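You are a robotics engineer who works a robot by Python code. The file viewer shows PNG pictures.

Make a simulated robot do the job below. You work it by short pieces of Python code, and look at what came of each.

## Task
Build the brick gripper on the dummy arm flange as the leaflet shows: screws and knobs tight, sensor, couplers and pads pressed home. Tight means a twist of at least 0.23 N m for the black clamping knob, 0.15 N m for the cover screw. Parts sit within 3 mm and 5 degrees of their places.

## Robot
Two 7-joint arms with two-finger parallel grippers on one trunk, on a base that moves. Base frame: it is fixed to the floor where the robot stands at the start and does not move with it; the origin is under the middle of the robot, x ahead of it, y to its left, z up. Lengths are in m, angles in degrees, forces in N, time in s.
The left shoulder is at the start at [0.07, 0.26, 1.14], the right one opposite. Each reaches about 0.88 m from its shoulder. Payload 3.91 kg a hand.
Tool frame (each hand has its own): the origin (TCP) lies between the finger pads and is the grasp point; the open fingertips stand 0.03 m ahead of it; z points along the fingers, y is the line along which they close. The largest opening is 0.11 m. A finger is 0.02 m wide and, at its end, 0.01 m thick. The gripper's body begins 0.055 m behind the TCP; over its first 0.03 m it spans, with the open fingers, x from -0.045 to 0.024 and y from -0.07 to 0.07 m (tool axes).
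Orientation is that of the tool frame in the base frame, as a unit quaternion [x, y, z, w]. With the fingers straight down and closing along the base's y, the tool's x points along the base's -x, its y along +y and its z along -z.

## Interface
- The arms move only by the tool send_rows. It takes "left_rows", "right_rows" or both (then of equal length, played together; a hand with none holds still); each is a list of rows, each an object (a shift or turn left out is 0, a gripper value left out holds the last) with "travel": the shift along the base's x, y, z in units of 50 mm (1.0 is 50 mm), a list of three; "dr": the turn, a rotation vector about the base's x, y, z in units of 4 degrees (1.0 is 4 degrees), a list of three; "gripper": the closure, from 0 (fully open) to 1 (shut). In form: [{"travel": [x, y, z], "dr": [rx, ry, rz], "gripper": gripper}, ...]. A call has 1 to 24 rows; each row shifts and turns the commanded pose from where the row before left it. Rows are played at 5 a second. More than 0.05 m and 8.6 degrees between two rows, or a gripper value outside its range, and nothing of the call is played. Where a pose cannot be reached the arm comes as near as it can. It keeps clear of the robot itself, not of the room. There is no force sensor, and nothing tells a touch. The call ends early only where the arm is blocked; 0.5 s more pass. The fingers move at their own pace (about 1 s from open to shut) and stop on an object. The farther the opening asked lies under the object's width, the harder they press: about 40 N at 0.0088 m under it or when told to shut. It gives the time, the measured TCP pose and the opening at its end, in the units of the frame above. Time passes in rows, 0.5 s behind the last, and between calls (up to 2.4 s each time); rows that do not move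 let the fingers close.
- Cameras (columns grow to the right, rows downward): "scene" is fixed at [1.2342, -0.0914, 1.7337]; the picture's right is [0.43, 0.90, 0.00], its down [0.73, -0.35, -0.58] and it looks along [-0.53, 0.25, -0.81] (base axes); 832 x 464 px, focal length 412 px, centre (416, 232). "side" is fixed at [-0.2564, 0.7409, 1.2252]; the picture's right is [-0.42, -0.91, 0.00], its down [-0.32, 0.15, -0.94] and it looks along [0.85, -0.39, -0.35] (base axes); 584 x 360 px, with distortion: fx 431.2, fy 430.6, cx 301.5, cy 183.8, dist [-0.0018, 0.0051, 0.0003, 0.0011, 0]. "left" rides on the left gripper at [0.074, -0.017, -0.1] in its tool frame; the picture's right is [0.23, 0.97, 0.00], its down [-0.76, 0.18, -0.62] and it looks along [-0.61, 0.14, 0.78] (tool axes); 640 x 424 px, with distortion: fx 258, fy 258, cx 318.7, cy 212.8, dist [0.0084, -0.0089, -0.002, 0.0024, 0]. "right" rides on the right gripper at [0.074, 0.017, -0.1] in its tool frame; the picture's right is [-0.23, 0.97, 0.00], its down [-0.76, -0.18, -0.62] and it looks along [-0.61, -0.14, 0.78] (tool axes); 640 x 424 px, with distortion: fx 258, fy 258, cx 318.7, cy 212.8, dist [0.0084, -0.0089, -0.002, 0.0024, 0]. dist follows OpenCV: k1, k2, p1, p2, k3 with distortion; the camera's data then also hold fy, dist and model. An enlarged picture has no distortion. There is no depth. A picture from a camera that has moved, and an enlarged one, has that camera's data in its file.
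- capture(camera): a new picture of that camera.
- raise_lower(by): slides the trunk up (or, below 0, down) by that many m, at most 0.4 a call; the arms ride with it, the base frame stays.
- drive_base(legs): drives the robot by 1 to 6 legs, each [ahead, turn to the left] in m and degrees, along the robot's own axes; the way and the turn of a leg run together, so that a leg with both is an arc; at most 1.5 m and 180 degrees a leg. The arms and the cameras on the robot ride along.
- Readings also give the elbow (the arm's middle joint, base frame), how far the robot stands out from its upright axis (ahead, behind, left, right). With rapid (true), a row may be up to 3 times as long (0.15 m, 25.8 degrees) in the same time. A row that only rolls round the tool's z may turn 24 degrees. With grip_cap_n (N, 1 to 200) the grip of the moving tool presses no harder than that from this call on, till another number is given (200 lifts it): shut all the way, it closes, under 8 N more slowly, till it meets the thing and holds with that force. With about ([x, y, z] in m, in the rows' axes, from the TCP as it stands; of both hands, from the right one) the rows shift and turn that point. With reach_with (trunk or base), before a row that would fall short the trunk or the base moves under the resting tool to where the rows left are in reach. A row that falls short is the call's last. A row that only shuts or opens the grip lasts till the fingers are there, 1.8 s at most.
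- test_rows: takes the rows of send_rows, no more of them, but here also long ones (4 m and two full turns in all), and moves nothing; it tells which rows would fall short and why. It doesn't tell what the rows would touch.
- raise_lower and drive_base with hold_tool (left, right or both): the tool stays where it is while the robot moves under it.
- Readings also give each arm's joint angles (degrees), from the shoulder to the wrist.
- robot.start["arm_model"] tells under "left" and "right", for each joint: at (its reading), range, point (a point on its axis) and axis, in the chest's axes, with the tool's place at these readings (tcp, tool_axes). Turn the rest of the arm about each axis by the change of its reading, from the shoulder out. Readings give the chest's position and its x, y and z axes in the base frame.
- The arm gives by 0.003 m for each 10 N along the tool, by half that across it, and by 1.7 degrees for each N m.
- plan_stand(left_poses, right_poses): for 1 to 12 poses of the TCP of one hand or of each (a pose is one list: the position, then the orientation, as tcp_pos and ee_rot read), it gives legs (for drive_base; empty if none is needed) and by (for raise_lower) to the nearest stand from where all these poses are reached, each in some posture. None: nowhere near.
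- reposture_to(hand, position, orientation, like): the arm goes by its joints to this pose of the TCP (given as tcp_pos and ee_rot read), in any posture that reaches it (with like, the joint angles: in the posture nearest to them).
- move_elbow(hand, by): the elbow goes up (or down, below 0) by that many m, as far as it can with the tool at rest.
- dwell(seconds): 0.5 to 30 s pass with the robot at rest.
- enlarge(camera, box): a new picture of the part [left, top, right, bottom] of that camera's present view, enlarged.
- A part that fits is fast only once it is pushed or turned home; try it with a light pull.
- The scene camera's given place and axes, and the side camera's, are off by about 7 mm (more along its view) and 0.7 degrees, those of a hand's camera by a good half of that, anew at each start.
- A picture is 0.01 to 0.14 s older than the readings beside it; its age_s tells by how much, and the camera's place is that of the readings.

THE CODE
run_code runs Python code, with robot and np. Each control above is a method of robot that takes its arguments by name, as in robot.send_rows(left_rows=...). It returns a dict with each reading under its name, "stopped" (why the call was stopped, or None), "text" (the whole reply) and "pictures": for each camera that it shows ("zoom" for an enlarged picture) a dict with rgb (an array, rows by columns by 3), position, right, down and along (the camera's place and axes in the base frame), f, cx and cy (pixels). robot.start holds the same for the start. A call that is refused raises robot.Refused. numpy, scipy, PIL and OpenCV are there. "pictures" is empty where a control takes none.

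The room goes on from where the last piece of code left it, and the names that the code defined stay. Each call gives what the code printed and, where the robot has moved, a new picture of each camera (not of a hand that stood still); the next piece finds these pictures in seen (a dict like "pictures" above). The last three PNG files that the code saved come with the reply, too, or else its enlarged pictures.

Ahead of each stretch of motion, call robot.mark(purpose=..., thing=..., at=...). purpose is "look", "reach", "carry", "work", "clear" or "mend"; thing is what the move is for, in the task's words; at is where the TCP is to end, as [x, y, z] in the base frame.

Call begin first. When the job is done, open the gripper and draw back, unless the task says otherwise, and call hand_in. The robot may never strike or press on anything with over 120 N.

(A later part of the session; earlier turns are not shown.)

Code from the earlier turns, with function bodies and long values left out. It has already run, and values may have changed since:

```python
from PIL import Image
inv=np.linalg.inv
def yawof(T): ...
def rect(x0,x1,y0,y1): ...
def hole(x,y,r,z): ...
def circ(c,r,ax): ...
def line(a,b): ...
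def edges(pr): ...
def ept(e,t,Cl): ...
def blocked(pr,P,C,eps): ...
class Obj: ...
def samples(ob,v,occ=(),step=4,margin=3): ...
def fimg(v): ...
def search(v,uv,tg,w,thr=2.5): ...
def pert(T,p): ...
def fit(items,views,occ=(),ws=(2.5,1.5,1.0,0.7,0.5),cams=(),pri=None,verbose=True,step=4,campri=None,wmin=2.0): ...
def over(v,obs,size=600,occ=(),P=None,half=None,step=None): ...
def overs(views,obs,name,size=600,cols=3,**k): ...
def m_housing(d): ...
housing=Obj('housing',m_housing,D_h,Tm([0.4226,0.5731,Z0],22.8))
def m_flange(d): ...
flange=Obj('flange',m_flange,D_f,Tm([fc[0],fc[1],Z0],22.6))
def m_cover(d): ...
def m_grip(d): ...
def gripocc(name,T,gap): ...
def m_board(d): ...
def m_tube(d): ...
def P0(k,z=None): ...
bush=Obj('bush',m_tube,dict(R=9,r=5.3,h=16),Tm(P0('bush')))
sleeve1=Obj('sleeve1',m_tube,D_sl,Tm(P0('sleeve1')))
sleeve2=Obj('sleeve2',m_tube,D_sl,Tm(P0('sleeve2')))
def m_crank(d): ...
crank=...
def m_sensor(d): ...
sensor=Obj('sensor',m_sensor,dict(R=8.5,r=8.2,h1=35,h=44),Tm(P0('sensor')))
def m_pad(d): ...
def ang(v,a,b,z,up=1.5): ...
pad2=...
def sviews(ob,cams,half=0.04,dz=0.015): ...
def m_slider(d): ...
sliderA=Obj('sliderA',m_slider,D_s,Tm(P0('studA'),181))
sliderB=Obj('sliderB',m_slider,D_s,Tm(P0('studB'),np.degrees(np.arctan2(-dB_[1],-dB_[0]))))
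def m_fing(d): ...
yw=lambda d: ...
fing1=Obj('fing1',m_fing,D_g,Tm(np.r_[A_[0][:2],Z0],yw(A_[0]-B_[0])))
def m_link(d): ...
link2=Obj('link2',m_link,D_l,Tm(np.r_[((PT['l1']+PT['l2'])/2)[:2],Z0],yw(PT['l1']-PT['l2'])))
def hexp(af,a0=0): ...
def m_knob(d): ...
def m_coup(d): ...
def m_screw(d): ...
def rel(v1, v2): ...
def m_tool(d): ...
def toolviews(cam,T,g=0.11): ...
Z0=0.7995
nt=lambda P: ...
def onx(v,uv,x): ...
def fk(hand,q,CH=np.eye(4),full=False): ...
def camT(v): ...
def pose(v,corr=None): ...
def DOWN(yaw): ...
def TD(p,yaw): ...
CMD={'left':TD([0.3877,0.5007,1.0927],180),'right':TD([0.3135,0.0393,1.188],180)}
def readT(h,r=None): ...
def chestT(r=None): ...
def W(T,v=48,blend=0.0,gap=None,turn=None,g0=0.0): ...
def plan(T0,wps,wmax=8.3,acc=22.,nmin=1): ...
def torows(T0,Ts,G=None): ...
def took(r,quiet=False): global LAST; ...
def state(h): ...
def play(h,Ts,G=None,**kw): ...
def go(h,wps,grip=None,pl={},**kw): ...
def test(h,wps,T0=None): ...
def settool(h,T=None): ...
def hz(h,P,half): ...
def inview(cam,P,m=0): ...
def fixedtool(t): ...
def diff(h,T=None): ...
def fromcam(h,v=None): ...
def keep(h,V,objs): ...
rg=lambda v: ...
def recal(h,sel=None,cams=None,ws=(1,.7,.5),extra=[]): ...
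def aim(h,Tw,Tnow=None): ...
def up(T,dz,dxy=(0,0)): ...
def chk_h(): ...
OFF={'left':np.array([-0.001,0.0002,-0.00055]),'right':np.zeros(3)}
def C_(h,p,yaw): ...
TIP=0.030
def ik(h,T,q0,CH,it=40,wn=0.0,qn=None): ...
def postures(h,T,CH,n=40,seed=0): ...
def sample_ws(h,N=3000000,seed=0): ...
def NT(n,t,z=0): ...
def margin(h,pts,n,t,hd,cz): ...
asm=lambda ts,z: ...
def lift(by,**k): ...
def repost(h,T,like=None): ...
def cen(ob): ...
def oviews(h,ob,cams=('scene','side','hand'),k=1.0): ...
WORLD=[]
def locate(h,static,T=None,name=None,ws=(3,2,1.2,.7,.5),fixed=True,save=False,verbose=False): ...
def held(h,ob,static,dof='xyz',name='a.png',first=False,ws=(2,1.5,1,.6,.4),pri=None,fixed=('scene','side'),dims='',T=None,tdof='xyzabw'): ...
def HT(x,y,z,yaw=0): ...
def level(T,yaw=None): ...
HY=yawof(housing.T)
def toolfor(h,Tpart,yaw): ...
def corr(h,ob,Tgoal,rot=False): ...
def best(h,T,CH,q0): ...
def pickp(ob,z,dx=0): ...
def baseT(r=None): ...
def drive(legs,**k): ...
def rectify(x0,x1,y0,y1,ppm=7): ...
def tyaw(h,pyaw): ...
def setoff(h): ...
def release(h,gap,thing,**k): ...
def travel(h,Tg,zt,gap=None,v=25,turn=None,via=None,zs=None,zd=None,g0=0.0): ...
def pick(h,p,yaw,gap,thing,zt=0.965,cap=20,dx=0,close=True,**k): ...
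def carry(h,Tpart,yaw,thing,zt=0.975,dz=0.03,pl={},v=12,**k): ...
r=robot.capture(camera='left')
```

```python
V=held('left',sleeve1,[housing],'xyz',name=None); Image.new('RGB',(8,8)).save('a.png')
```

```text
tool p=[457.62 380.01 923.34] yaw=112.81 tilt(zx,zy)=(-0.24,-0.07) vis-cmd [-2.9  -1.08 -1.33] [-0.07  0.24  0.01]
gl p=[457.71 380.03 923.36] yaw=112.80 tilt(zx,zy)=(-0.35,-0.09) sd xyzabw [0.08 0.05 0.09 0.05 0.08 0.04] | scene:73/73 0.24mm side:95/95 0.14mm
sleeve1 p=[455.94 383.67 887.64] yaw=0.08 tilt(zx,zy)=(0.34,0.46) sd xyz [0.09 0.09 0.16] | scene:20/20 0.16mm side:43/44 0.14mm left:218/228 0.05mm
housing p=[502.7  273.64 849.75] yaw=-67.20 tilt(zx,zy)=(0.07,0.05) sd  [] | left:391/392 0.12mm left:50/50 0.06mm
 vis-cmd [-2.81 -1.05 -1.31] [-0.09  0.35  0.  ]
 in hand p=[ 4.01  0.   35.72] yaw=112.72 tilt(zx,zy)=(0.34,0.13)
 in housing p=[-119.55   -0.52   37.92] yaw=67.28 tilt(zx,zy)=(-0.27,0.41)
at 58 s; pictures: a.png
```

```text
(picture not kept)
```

```python
def inH(ob): return (inv(housing.T)@ob.T)[:3,3]*1000
def nudge(h,ob,goal,rot=False,v=6,lead=0.45,**k):
    """down to goal; the sideways correction is done in the first part of the way"""
    setoff(h); Tc=corr(h,ob,goal,rot); dz=CMD[h][2,3]-Tc[2,3]
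    wp=[W(up(Tc,dz*(1-lead)),v=v,blend=0.001),W(Tc,v=v)] if dz>0.004 else [W(Tc,v=v)]
    go(h,wp,pl=dict(acc=8,nmin=2),**k)
nudge('left',sleeve1,HT(-120,0,29.5))
V=held('left',sleeve1,[housing],'xyz',fixed=('scene',)); e=inH(sleeve1)
if np.hypot(e[0]+120,e[1])<0.5:
    nudge('left',sleeve1,HT(-120,0,24),lead=0.2,v=4); V=held('left',sleeve1,[housing],'xyz',fixed=('scene',))
```

```text
3 rows
left t=59.0 read-cmd mm [-1.9 -1.3  0.5] deg [ 0.    0.   -0.05] gap 12.6 q [59.1, 66.8, -123.7, 130.0, -40.2, -45.4, 67.8] elbow [0.4668, 0.6017, 1.305] chest z 1.4104
tool p=[457.31 380.9  915.43] yaw=112.83 tilt(zx,zy)=(-0.05,0.04) vis-cmd [-3.5 -0.8 -0.8] [0.04 0.05 0.03]
gl p=[457.3  380.91 915.44] yaw=112.84 tilt(zx,zy)=(-0.06,0.03) sd xyzabw [0.07 0.05 0.09 0.06 0.08 0.06] | scene:70/70 0.16mm side:95/95 0.16mm
sleeve1 p=[455.67 384.7  879.85] yaw=0.11 tilt(zx,zy)=(0.04,0.33) sd xyz [0.12 0.14 0.27] | scene:19/19 0.20mm left:200/203 0.06mm
housing p=[502.7  273.64 849.75] yaw=-67.20 tilt(zx,zy)=(0.07,0.05) sd  [] | left:360/361 0.13mm left:29/29 0.07mm
 vis-cmd [-3.51 -0.79 -0.8 ] [0.03 0.06 0.04]
 in hand p=[ 4.1 -0.  35.6] yaw=112.73 tilt(zx,zy)=(0.34,0.12)
 in housing p=[-120.6    -0.35   30.13] yaw=67.30 tilt(zx,zy)=(-0.27,0.08)
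at 59 s; pictures: scene, left, side, a.png
```

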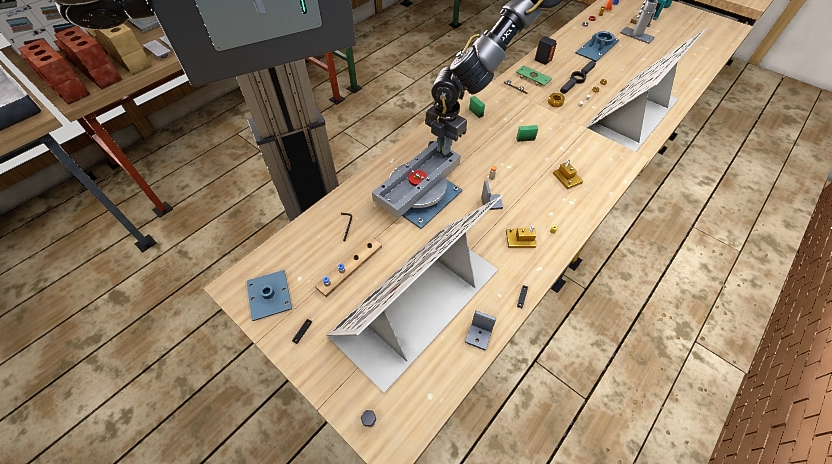

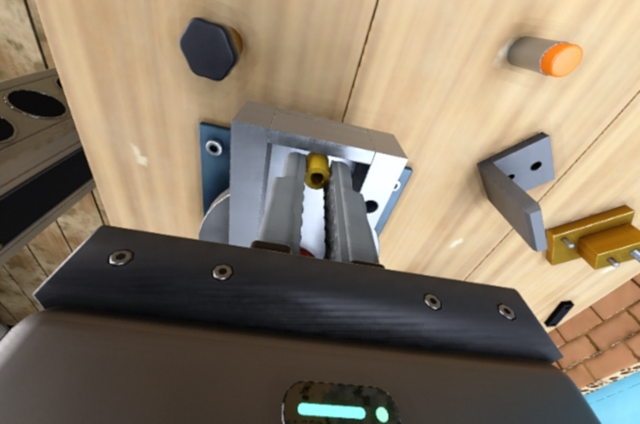

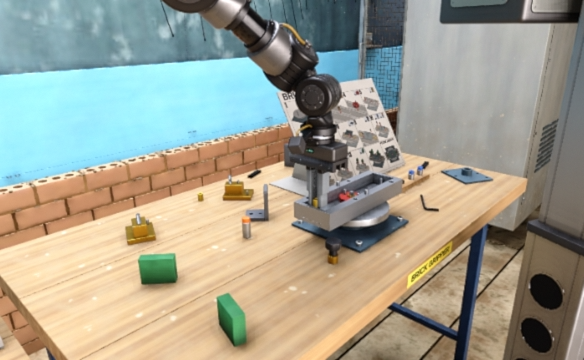

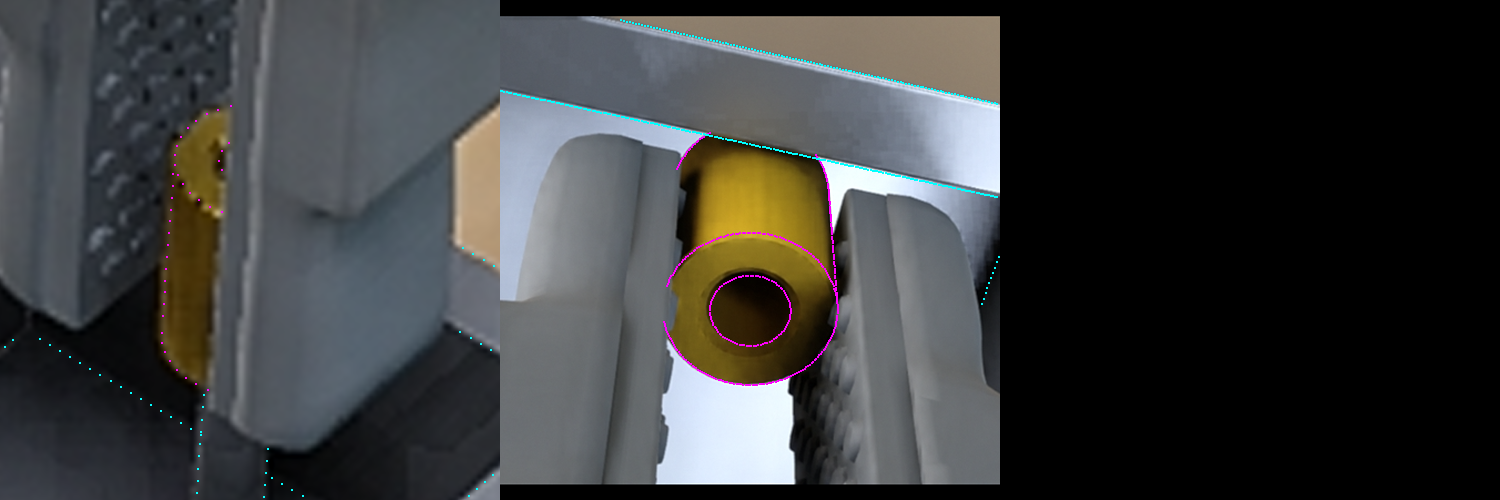

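```python
nudge('left',sleeve1,HT(-120.1,0,24),lead=0.25,v=4); V=held('left',sleeve1,[housing],'xyz',fixed=('scene',)); e=inH(sleeve1)
if e[2]<25.3:
    nudge('left',sleeve1,HT(-120,0,7.5)); V=held('left',sleeve1,[housing],'xyz',fixed=('scene',))
```

```text
3 rows
left t=59.9 read-cmd mm [-1.8 -3.1 -0.8] deg [ 0.    0.   -0.05] gap 12.6 q [58.4, 66.4, -123.5, 128.9, -39.2, -45.2, 67.0] elbow [0.4662, 0.5987, 1.3036] chest z 1.4104
tool p=[458.27 380.75 909.95] yaw=112.82 tilt(zx,zy)=(0.01,-0.05) vis-cmd [-3.05 -0.62 -0.16] [-0.05 -0.01  0.02]
gl p=[458.28 380.76 909.95] yaw=112.82 tilt(zx,zy)=(-0.01,-0.06) sd xyzabw [0.07 0.05 0.09 0.06 0.09 0.06] | scene:70/70 0.19mm side:93/93 0.24mm
sleeve1 p=[456.61 384.59 874.54] yaw=0.09 tilt(zx,zy)=(-0.03,0.40) sd xyz [0.13 0.15 0.3 ] | scene:18/18 0.25mm left:191/192 0.06mm
housing p=[502.7  273.64 849.75] yaw=-67.20 tilt(zx,zy)=(0.07,0.05) sd  [] | left:356/357 0.12mm left:21/22 0.06mm
 vis-cmd [-3.04 -0.61 -0.16] [-0.06  0.01  0.02]
 in hand p=[ 4.21 -0.03 35.4 ] yaw=112.73 tilt(zx,zy)=(0.34,0.10)
 in housing p=[-120.13    0.48   24.82] yaw=67.29 tilt(zx,zy)=(-0.37,0.05)
4 rows
left t=61.0 read-cmd mm [-0.7 -2.2  1.2] deg [ 0.    0.   -0.05] gap 12.5 q [55.8, 65.2, -123.1, 126.0, -35.9, -45.0, 64.2] elbow [0.4665, 0.5934, 1.294] chest z 1.4105
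tool p=[458.13 380.28 893.45] yaw=112.75 tilt(zx,zy)=(-0.02,0.06) vis-cmd [-2.78 -0.76  0.66] [ 0.06  0.02 -0.05]
gl p=[458.11 380.3  893.46] yaw=112.76 tilt(zx,zy)=(0.01,0.05) sd xyzabw [0.06 0.05 0.09 0.07 0.09 0.07] | scene:56/56 0.17mm side:72/72 0.23mm
sleeve1 p=[456.64 383.93 857.56] yaw=0.02 tilt(zx,zy)=(-0.01,0.29) sd xyz [0.15 0.18 0.34] | scene:18/19 0.19mm left:117/128 0.09mm
housing p=[502.7  273.64 849.75] yaw=-67.20 tilt(zx,zy)=(0.07,0.05) sd  [] | left:341/341 0.14mm left:13/13 0.02mm
 vis-cmd [-2.8  -0.75  0.67] [ 0.05 -0.01 -0.04]
 in hand p=[ 3.89  0.02 35.9 ] yaw=112.74 tilt(zx,zy)=(0.31,0.13)
 in housing p=[-119.52    0.27    7.84] yaw=67.21 tilt(zx,zy)=(-0.25,0.01)
at 61 s; pictures: scene, left, side, a.png
```

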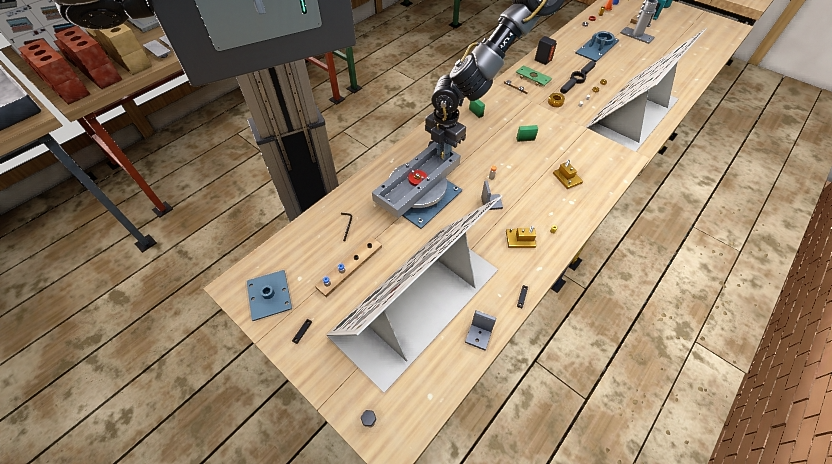

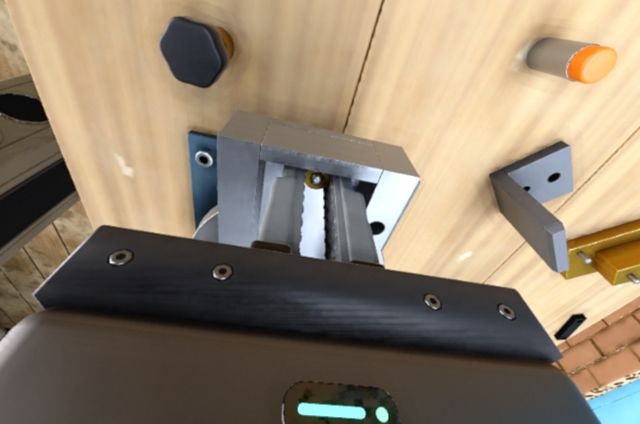

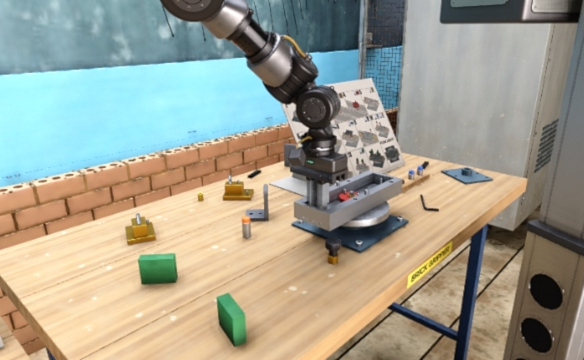

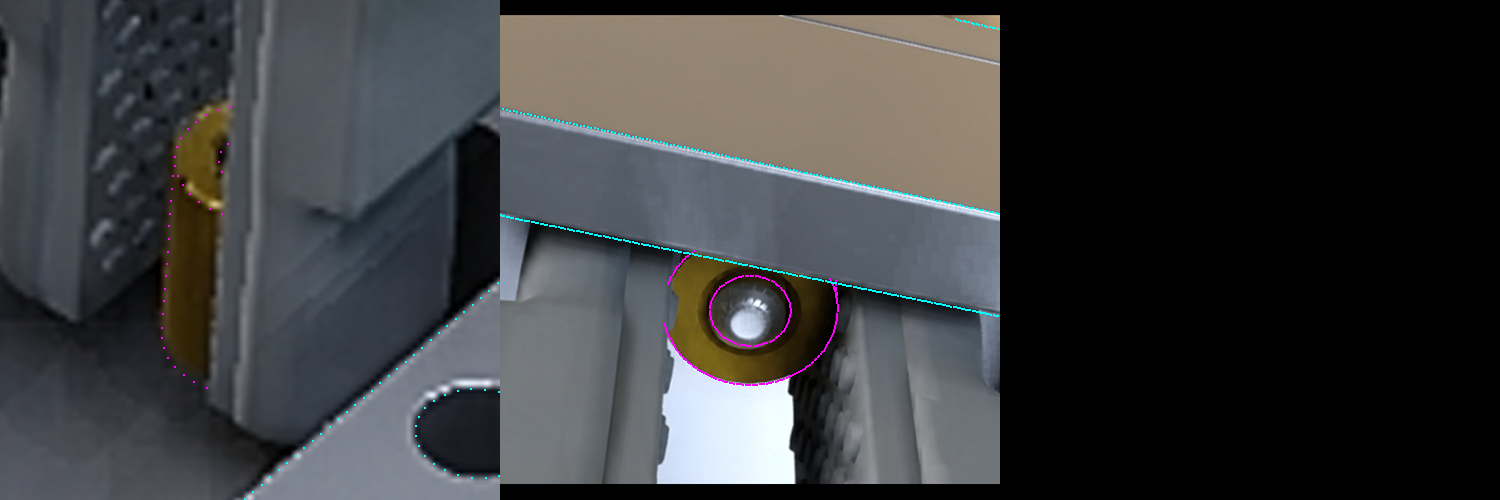

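```python
WORLD.append(sleeve1)
release('left',0.022,'yellow sleeve')
OFF['left']=np.array([-0.0039,-0.0008,-0.0005])
pick('left',pickp(sleeve2,Z0+0.006+TIP),112.8,0.036,'yellow sleeve',dx=-0.0045,g0=0.25)
V=held('left',sleeve2,[sliderB,fing1,link2],'xy',first=True)
```

```text
left t=61.7 read-cmd mm [-0.9 -0.8  0.6] deg [ 0.    0.   -0.05] gap 22.0 q [55.6, 65.1, -123.1, 125.8, -35.7, -45.0, 64.1] elbow [0.4691, 0.5948, 1.2941] chest z 1.4103
17 rows
left t=66.7 read-cmd mm [-0.3 -2.1  1. ] deg [-0.22 -0.13 -0.12] gap 12.9 q [60.0, 30.4, -126.1, 19.7, -40.1, 32.0, 35.9] elbow [0.6111, 0.4348, 1.225] chest z 1.4107
tool p=[794.11 554.5  835.47] yaw=112.78 tilt(zx,zy)=(0.10,-0.03) vis-cmd [-2.38 -0.7  -0.53] [-0.03 -0.1  -0.02]
gl p=[794.21 554.49 835.39] yaw=112.71 tilt(zx,zy)=(0.08,-0.06) sd xyzabw [0.14 0.09 0.14 0.1  0.14 0.12] | scene:60/61 0.15mm side:79/79 0.18mm
sleeve2 p=[795.96 550.72 799.5 ] yaw=0.00 tilt(zx,zy)=(0.00,0.00) sd xy [0.14 0.1 ] | scene:40/40 0.13mm side:9/9 0.20mm left:191/205 0.08mm
sliderB p=[786.71 471.42 799.5 ] yaw=64.10 tilt(zx,zy)=(0.00,0.00) sd  [] | left:100/105 0.24mm
fing1 p=[637.73 465.08 799.5 ] yaw=69.74 tilt(zx,zy)=(0.00,0.00) sd  [] | 
link2 p=[926.09 358.19 799.5 ] yaw=132.83 tilt(zx,zy)=(0.00,0.00) sd  [] | 
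 vis-cmd [-2.27 -0.72 -0.61] [-0.06 -0.08 -0.09]
 in hand p=[-4.09  0.12 35.89] yaw=112.71 tilt(zx,zy)=(-0.08,0.05)
 in housing p=[-141.78  377.79  -49.66] yaw=67.20 tilt(zx,zy)=(0.02,-0.08)
at 67 s; pictures: scene, left, side, a.png
```

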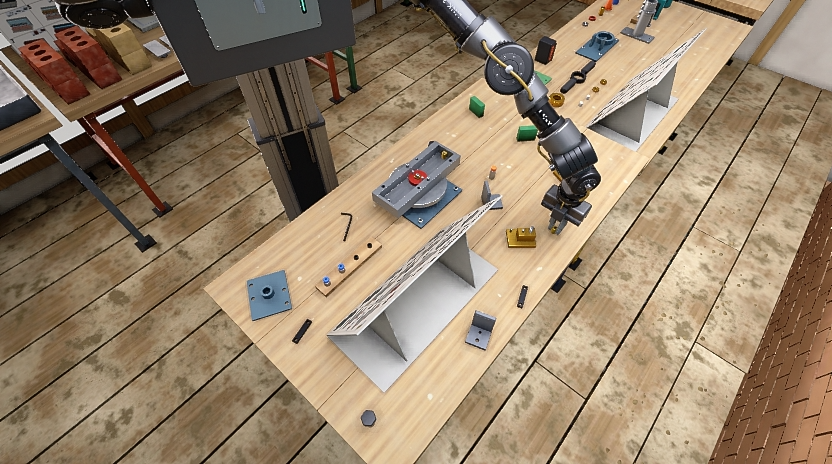

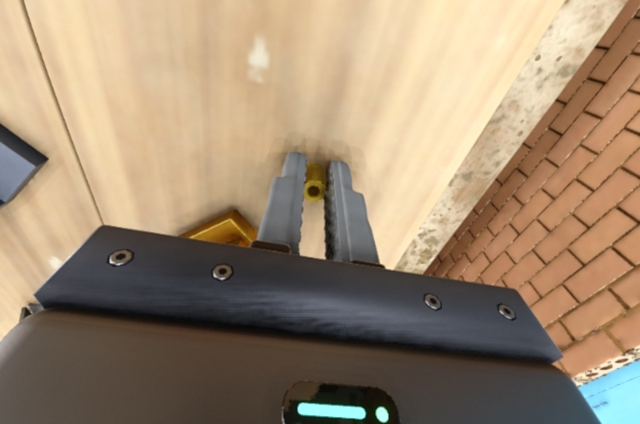

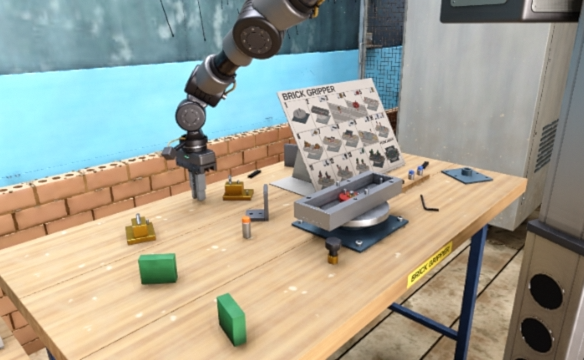

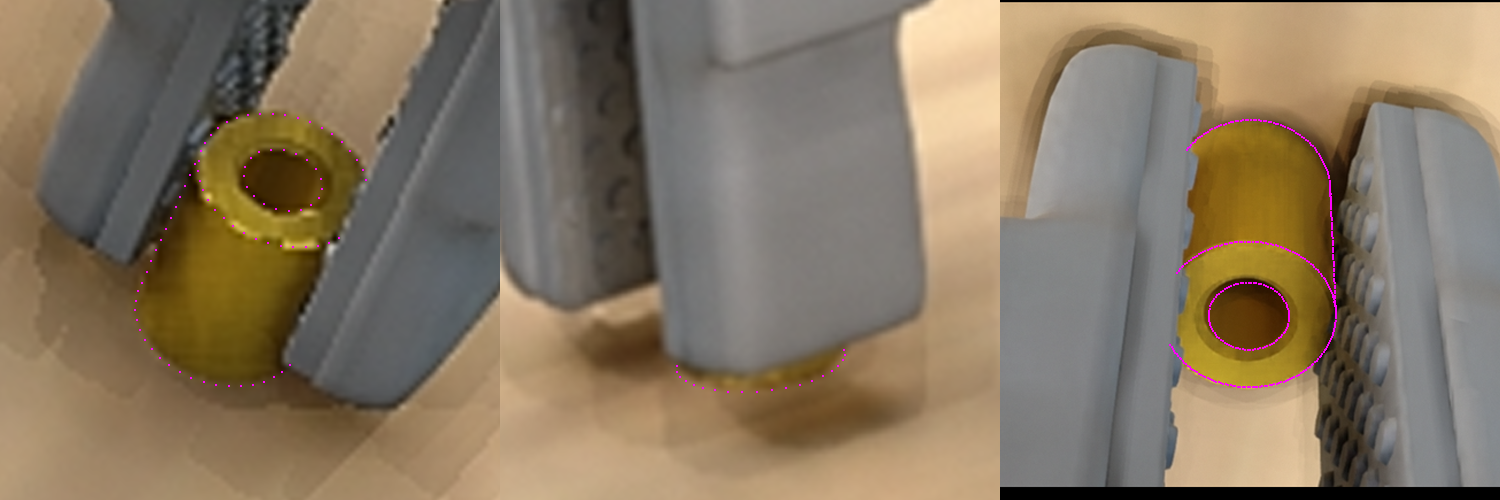

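```python
OFF['left']=np.array([-0.003,-0.0008,-0.0008])
carry('left',HT(119.8,0,39),112.8,'yellow sleeve',zt=0.96)
V=held('left',sleeve2,[housing,crank],'xyz')
```

```text
17 rows
left t=70.5 read-cmd mm [-3.5 -1.5  0.5] deg [-0.06 -0.1  -0.05] gap 12.9 q [69.1, 19.5, -120.4, 123.4, -68.4, -36.9, 124.7] elbow [0.6631, 0.3624, 1.2661] chest z 1.4095
tool p=[546.55 166.39 926.24] yaw=112.76 tilt(zx,zy)=(0.31,0.44) vis-cmd [-3.94 -1.38  0.76] [ 0.44 -0.31 -0.04]
gl p=[546.4  166.35 926.58] yaw=112.64 tilt(zx,zy)=(0.16,0.51) sd xyzabw [0.11 0.08 0.15 0.09 0.09 0.09] | scene:45/46 0.13mm side:110/117 0.19mm
sleeve2 p=[548.37 162.63 890.07] yaw=0.05 tilt(zx,zy)=(-0.23,-0.49) sd xyz [0.11 0.12 0.17] | scene:29/29 0.27mm side:32/32 0.27mm left:173/204 0.06mm
housing p=[502.7  273.64 849.75] yaw=-67.20 tilt(zx,zy)=(0.07,0.05) sd  [] | left:316/368 0.13mm
crank p=[502.53 274.11 857.66] yaw=-67.31 tilt(zx,zy)=(0.08,0.30) sd  [] | 
 vis-cmd [-4.08 -1.42  1.1 ] [ 0.51 -0.16 -0.16]
 in hand p=[-4.45  0.16 36.48] yaw=112.59 tilt(zx,zy)=(0.04,-0.05)
 in housing p=[120.04  -0.99  40.29] yaw=67.25 tilt(zx,zy)=(0.38,-0.49)
at 71 s; pictures: scene, left, side, a.png
```

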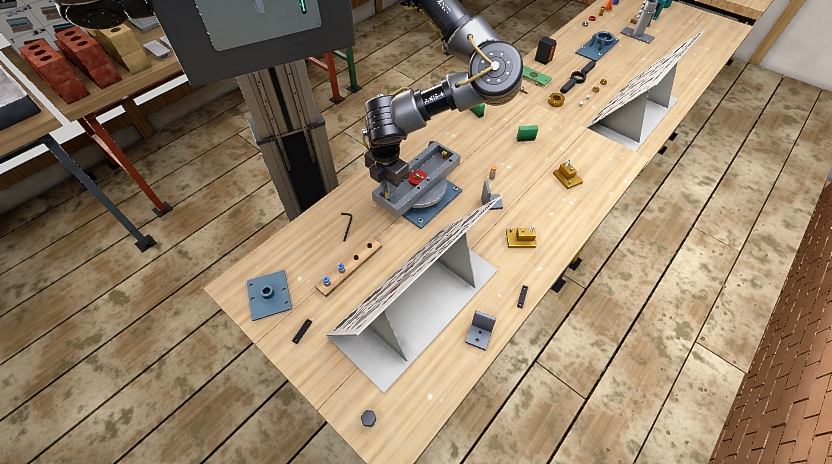

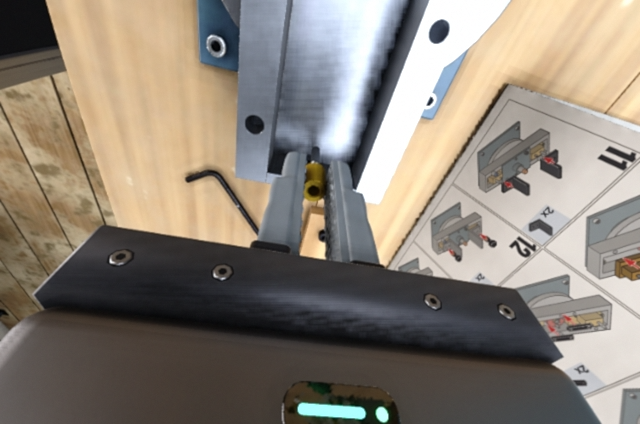

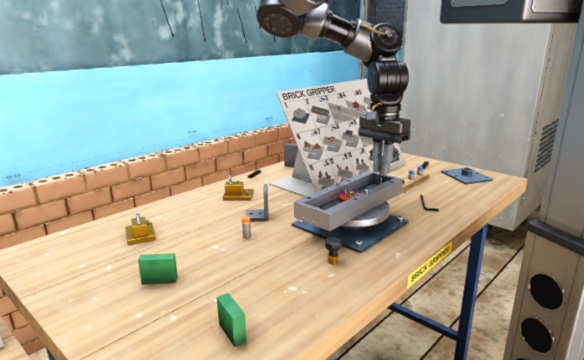

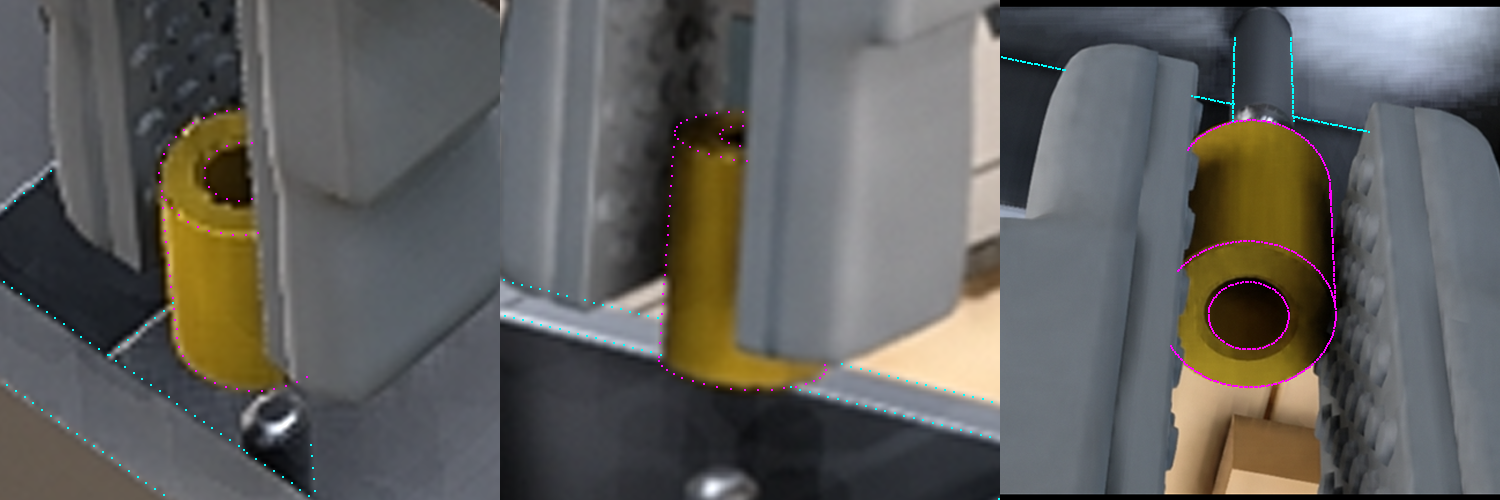

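```python
nudge('left',sleeve2,HT(119.8,-0.15,24.5),lead=0.3,v=5); V=held('left',sleeve2,[housing],'xyz',fixed=('scene',)); e=inH(sleeve2)
if e[2]<25.5:
    nudge('left',sleeve2,HT(120,0,7.4)); V=held('left',sleeve2,[housing],'xyz',fixed=('scene',))
```

```text
4 rows
left t=71.7 read-cmd mm [-2.7 -1.6 -1. ] deg [-0.22 -0.13 -0.12] gap 12.9 q [67.0, 20.1, -120.4, 120.5, -66.4, -37.9, 120.8] elbow [0.6561, 0.3684, 1.2541] chest z 1.4095
tool p=[547.43 167.25 910.  ] yaw=112.66 tilt(zx,zy)=(0.97,0.10) vis-cmd [-3.71 -1.04  0.32] [ 0.1  -0.97 -0.13]
gl p=[547.39 167.2  910.01] yaw=112.54 tilt(zx,zy)=(0.83,0.11) sd xyzabw [0.11 0.08 0.15 0.12 0.11 0.11] | scene:46/46 0.19mm side:109/115 0.27mm
sleeve2 p=[549.73 163.39 873.78] yaw=0.08 tilt(zx,zy)=(-1.03,-0.09) sd xyz [0.12 0.14 0.24] | scene:21/21 0.26mm left:186/205 0.06mm
housing p=[502.7  273.64 849.75] yaw=-67.20 tilt(zx,zy)=(0.07,0.05) sd  [] | left:196/244 0.17mm
 vis-cmd [-3.75 -1.1   0.32] [ 0.12 -0.83 -0.26]
 in hand p=[-4.28  0.19 36.24] yaw=112.47 tilt(zx,zy)=(0.10,-0.18)
 in housing p=[119.87   0.58  24.  ] yaw=67.27 tilt(zx,zy)=(-0.30,-1.07)
4 rows
left t=72.7 read-cmd mm [-2.1 -2.   0.4] deg [-0.22 -0.13 -0.12] gap 12.9 q [65.0, 20.4, -120.5, 117.6, -64.4, -38.7, 117.2] elbow [0.6546, 0.3696, 1.2425] chest z 1.4096
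tool p=[547.38 166.64 893.69] yaw=112.73 tilt(zx,zy)=(0.37,-0.21) vis-cmd [-3.25 -1.3   0.6 ] [-0.21 -0.37 -0.07]
gl p=[547.45 166.65 893.73] yaw=112.67 tilt(zx,zy)=(0.37,-0.13) sd xyzabw [0.11 0.08 0.13 0.1  0.12 0.1 ] | scene:34/34 0.21mm side:111/111 0.17mm
sleeve2 p=[549.18 162.87 858.11] yaw=0.27 tilt(zx,zy)=(-0.58,0.24) sd xyz [0.16 0.21 0.33] | scene:10/10 0.23mm left:181/205 0.09mm
housing p=[502.7  273.64 849.75] yaw=-67.20 tilt(zx,zy)=(0.07,0.05) sd  [] | left:89/101 0.06mm
 vis-cmd [-3.19 -1.29  0.64] [-0.13 -0.37 -0.13]
 in hand p=[-3.99 -0.04 35.64] yaw=112.40 tilt(zx,zy)=(0.17,-0.15)
 in housing p=[120.13  -0.1    8.33] yaw=67.46 tilt(zx,zy)=(-0.43,-0.52)
at 73 s; pictures: scene, left, side, a.png
```

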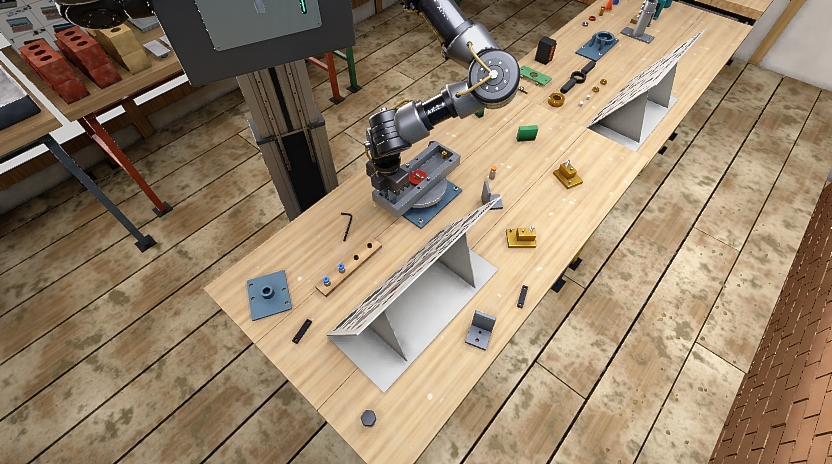

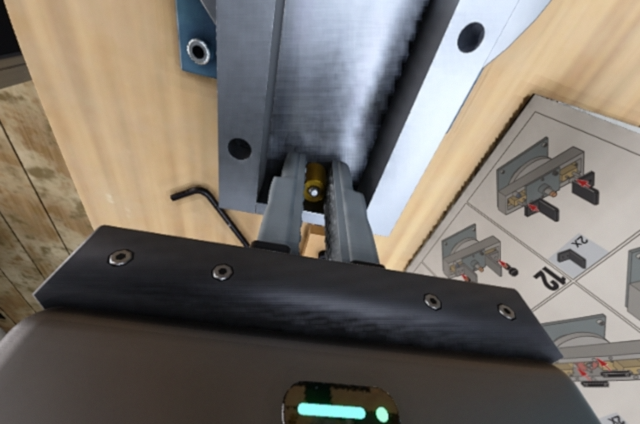

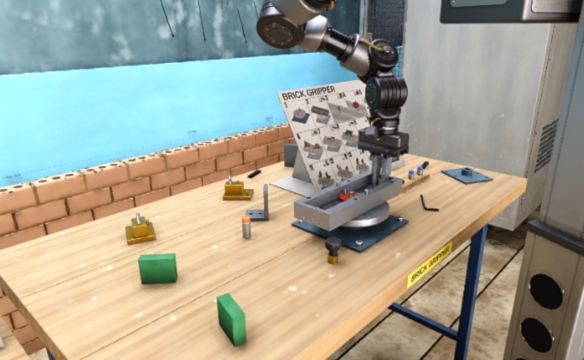

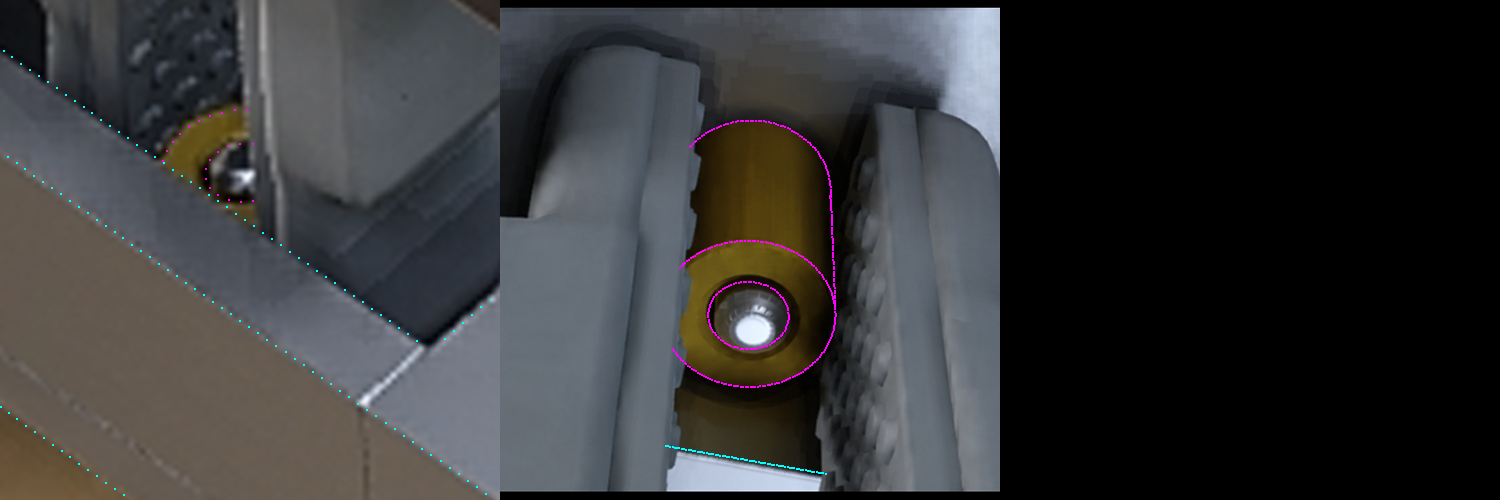

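```python
WORLD.append(sleeve2)
release('left',0.022,'yellow sleeve')
OFF['left']=np.array([-0.003,-0.0008,-0.0005])
pick('left',pickp(sliderB,Z0+0.018+TIP,-0.014),yawof(sliderB.T),0.046,'slider',g0=0.25,cap=200,via=[TD(NT(0.70,0.11,0.965),90)])
V=held('left',sliderB,[fing1,sliderA,sensor],'xyw',first=True)
```

```text
left t=73.3 read-cmd mm [-1.9 -2.5 -0.6] deg [-0.22 -0.13 -0.12] gap 21.8 q [64.8, 20.5, -120.5, 117.4, -64.2, -38.9, 116.9] elbow [0.6498, 0.37, 1.239] chest z 1.4095
17 rows
left t=77.5 read-cmd mm [-2.7 -1.2  0.3] deg [ 0.06 -0.1   0.07] gap 27.5 q [67.4, 38.1, -119.7, 56.5, -43.5, 6.5, 0.1] elbow [0.6106, 0.4751, 1.2802] chest z 1.413
tool p=[780.56 458.46 847.11] yaw=64.05 tilt(zx,zy)=(0.11,0.10) vis-cmd [-3.03 -1.17 -0.89] [ 0.1  -0.11 -0.05]
gl p=[780.17 458.65 847.11] yaw=64.13 tilt(zx,zy)=(0.21,-0.04) sd xyzabw [0.09 0.08 0.16 0.09 0.06 0.04] | scene:33/33 0.12mm side:37/37 0.15mm
sliderB p=[786.56 471.61 799.5 ] yaw=63.96 tilt(zx,zy)=(0.00,0.00) sd xyw [0.09 0.07 0.13] | scene:222/224 0.13mm side:235/237 0.30mm left:355/360 0.11mm
fing1 p=[637.73 465.08 799.5 ] yaw=69.74 tilt(zx,zy)=(0.00,0.00) sd  [] | left:201/203 0.11mm
sliderA p=[630.31 712.96 799.5 ] yaw=179.34 tilt(zx,zy)=(0.00,0.00) sd  [] | 
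sensor p=[546.04 505.73 799.5 ] yaw=0.00 tilt(zx,zy)=(0.00,0.00) sd  [] | 
 vis-cmd [-3.42 -0.98 -0.89] [-0.04 -0.21  0.03]
 in hand p=[14.41 -0.07 47.62] yaw=0.17 tilt(zx,zy)=(0.05,0.21)
 in housing p=[-72.49 338.48 -49.74] yaw=131.16 tilt(zx,zy)=(0.02,-0.08)
at 78 s; pictures: scene, left, side, a.png
```

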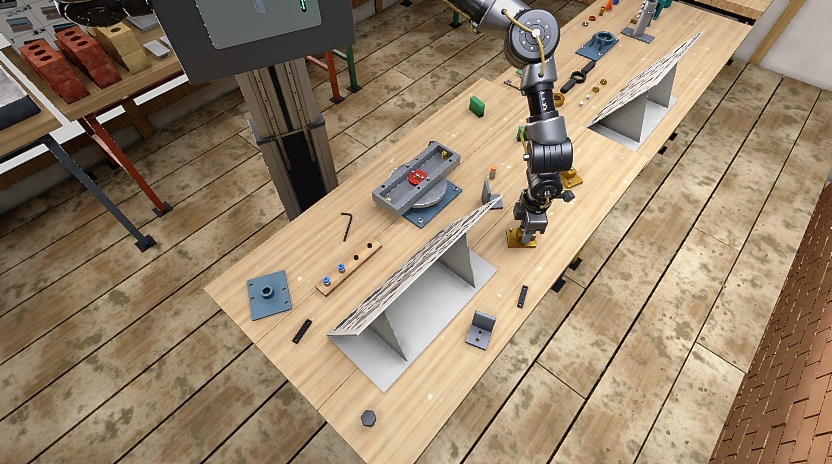

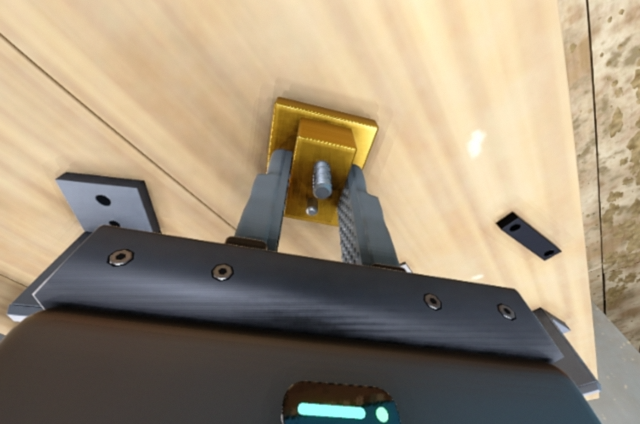

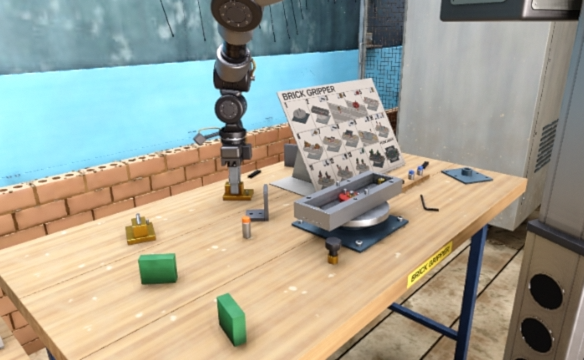

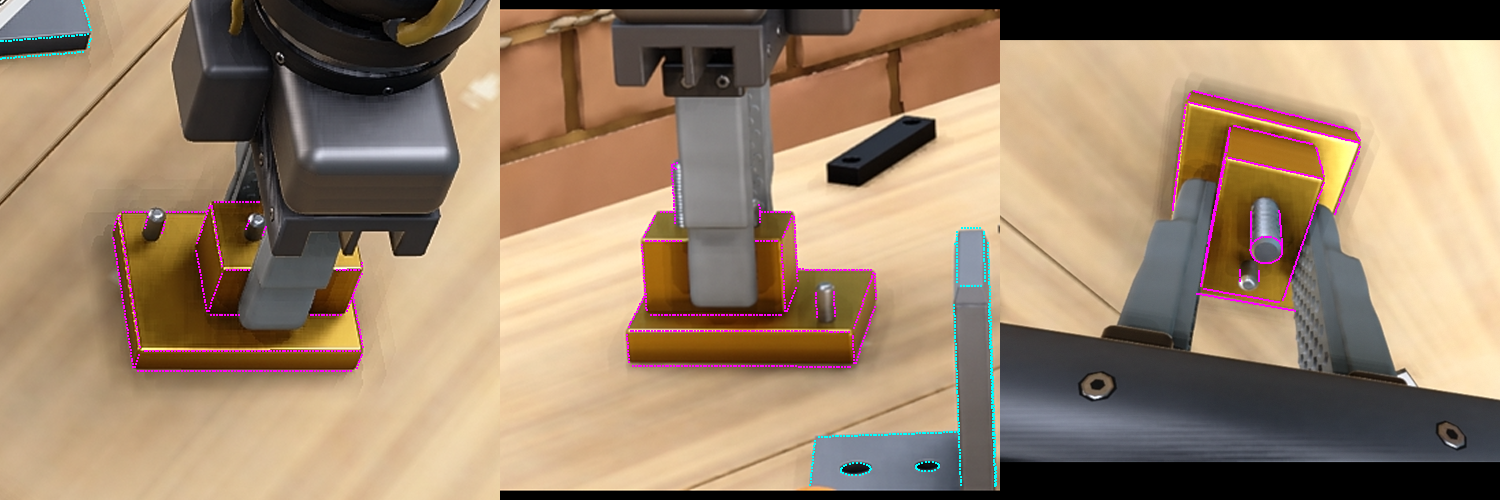

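```python
carry('left',HT(-95.2,0,40),tyaw('left',HY+180),'slider',zt=0.965,pl=dict(acc=16))
V=held('left',sliderB,[housing],'xyzabw')
```

```text
15 rows
left t=81.0 read-cmd mm [-2.1 -1.2  0.1] deg [ 0.13 -0.22  0.03] gap 27.5 q [63.3, 59.6, -122.9, 134.8, -52.4, -47.4, 85.4] elbow [0.51, 0.5734, 1.2976] chest z 1.4119
tool p=[470.81 348.16 937.4 ] yaw=112.93 tilt(zx,zy)=(0.40,0.29) vis-cmd [-3.74 -0.83 -0.45] [ 0.29 -0.4  -0.04]
gl p=[470.87 348.11 937.47] yaw=112.91 tilt(zx,zy)=(0.35,0.33) sd xyzabw [0.07 0.04 0.08 0.04 0.06 0.03] | scene:58/60 0.14mm side:97/97 0.13mm
sliderB p=[465.19 361.8  890.01] yaw=112.85 tilt(zx,zy)=(0.28,-0.60) sd xyzabw [0.08 0.07 0.06 0.1  0.13 0.12] | scene:205/206 0.25mm side:299/307 0.21mm left:348/360 0.18mm
housing p=[502.7  273.64 849.75] yaw=-67.20 tilt(zx,zy)=(0.07,0.05) sd  [] | left:368/377 0.10mm left:105/108 0.07mm left:47/48 0.08mm
 vis-cmd [-3.67 -0.89 -0.38] [ 0.33 -0.35 -0.06]
 in hand p=[14.68 -0.28 47.5 ] yaw=0.06 tilt(zx,zy)=(-0.50,0.48)
 in housing p=[-95.79  -0.47  40.28] yaw=-179.95 tilt(zx,zy)=(0.68,-0.06)
at 81 s; pictures: scene, left, side, a.png
```

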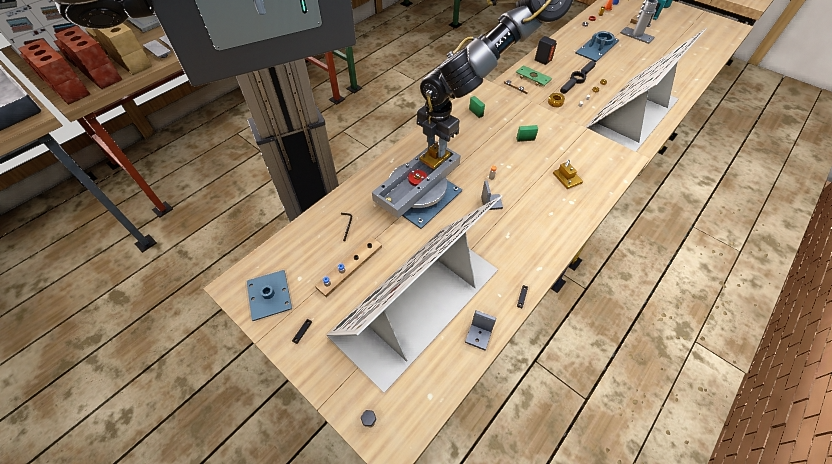

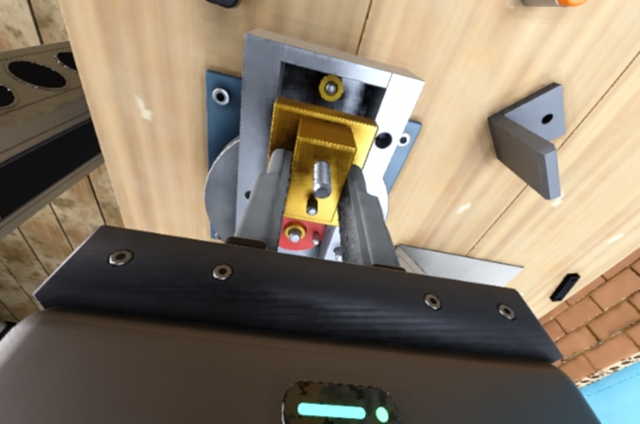

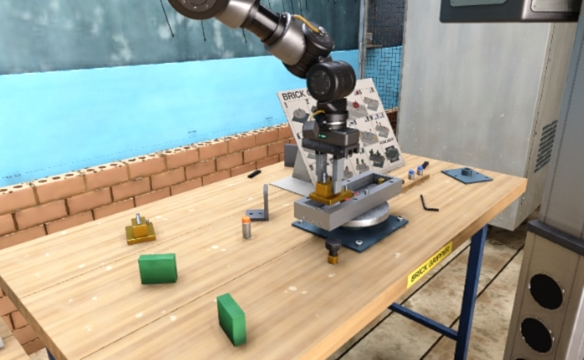

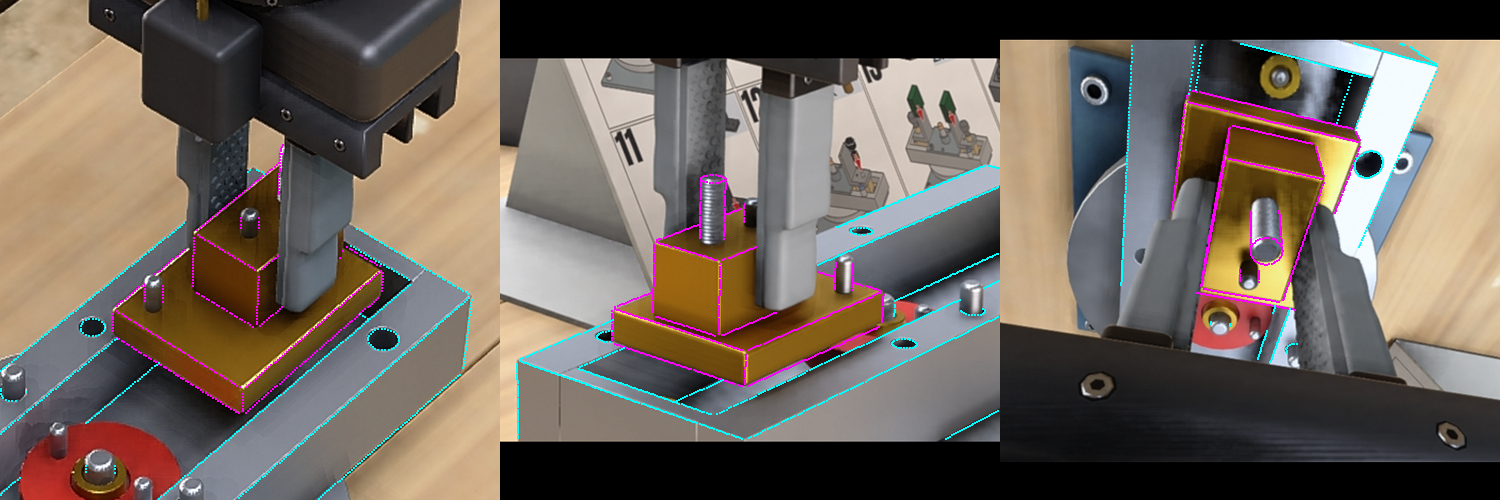

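```python
nudge('left',sliderB,HT(-94.8,-0.1,32),lead=0.35,v=4); V=held('left',sliderB,[housing],'xyzabw'); e=inH(sliderB)
if e[2]<33.2:
    nudge('left',sliderB,HT(-95.0,0,7.5),lead=0.3); V=held('left',sliderB,[housing],'xyzabw')
```

```text
3 rows
left t=81.9 read-cmd mm [-3.  -1.6 -0.4] deg [ 0.13 -0.22  0.03] gap 27.5 q [61.9, 59.3, -122.5, 133.1, -50.8, -47.4, 83.6] elbow [0.5093, 0.5715, 1.2958] chest z 1.4119
tool p=[472.02 347.62 928.96] yaw=112.96 tilt(zx,zy)=(0.21,0.14) vis-cmd [-3.25 -0.6  -0.6 ] [ 0.14 -0.21 -0.01]
gl p=[472.07 347.58 929.01] yaw=112.92 tilt(zx,zy)=(0.21,0.18) sd xyzabw [0.06 0.04 0.07 0.04 0.06 0.03] | scene:59/60 0.09mm side:95/96 0.09mm
sliderB p=[466.29 361.2  881.51] yaw=113.04 tilt(zx,zy)=(0.40,-0.55) sd xyzabw [0.08 0.07 0.06 0.1  0.14 0.13] | scene:177/178 0.18mm side:267/269 0.18mm left:350/360 0.19mm
housing p=[502.7  273.64 849.75] yaw=-67.20 tilt(zx,zy)=(0.07,0.05) sd  [] | left:399/406 0.12mm left:105/105 0.09mm left:35/35 0.09mm
 vis-cmd [-3.19 -0.64 -0.56] [ 0.18 -0.21 -0.05]
 in hand p=[14.73 -0.24 47.51] yaw=-0.12 tilt(zx,zy)=(-0.59,0.42)
 in housing p=[-94.82   0.32  31.79] yaw=-179.76 tilt(zx,zy)=(0.68,0.07)
5 rows
left t=83.3 read-cmd mm [-2.6  0.2 -0.1] deg [ 0.1  -0.06  0.03] gap 27.5 q [57.9, 58.9, -121.5, 128.9, -45.7, -47.5, 77.8] elbow [0.5035, 0.5721, 1.2824] chest z 1.412
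tool p=[470.78 348.09 905.62] yaw=113.06 tilt(zx,zy)=(0.15,0.09) vis-cmd [-4.09 -0.15  0.34] [ 0.09 -0.15  0.08]
gl p=[470.8  348.11 905.69] yaw=113.05 tilt(zx,zy)=(0.13,0.06) sd xyzabw [0.05 0.03 0.08 0.06 0.08 0.04] | scene:56/57 0.14mm side:97/97 0.11mm
sliderB p=[464.82 361.42 857.46] yaw=113.34 tilt(zx,zy)=(0.53,-0.14) sd xyzabw [0.1  0.1  0.11 0.13 0.16 0.17] | scene:114/114 0.26mm side:106/108 0.22mm left:329/341 0.17mm
housing p=[502.7  273.64 849.75] yaw=-67.20 tilt(zx,zy)=(0.07,0.05) sd  [] | left:397/405 0.14mm left:69/74 0.06mm
 vis-cmd [-4.07 -0.14  0.42] [ 0.06 -0.13  0.08]
 in hand p=[14.58 -0.41 48.23] yaw=-0.29 tilt(zx,zy)=(-0.33,0.58)
 in housing p=[-95.59  -0.91   7.73] yaw=-179.47 tilt(zx,zy)=(0.35,0.35)
at 83 s; pictures: scene, left, side, a.png
```

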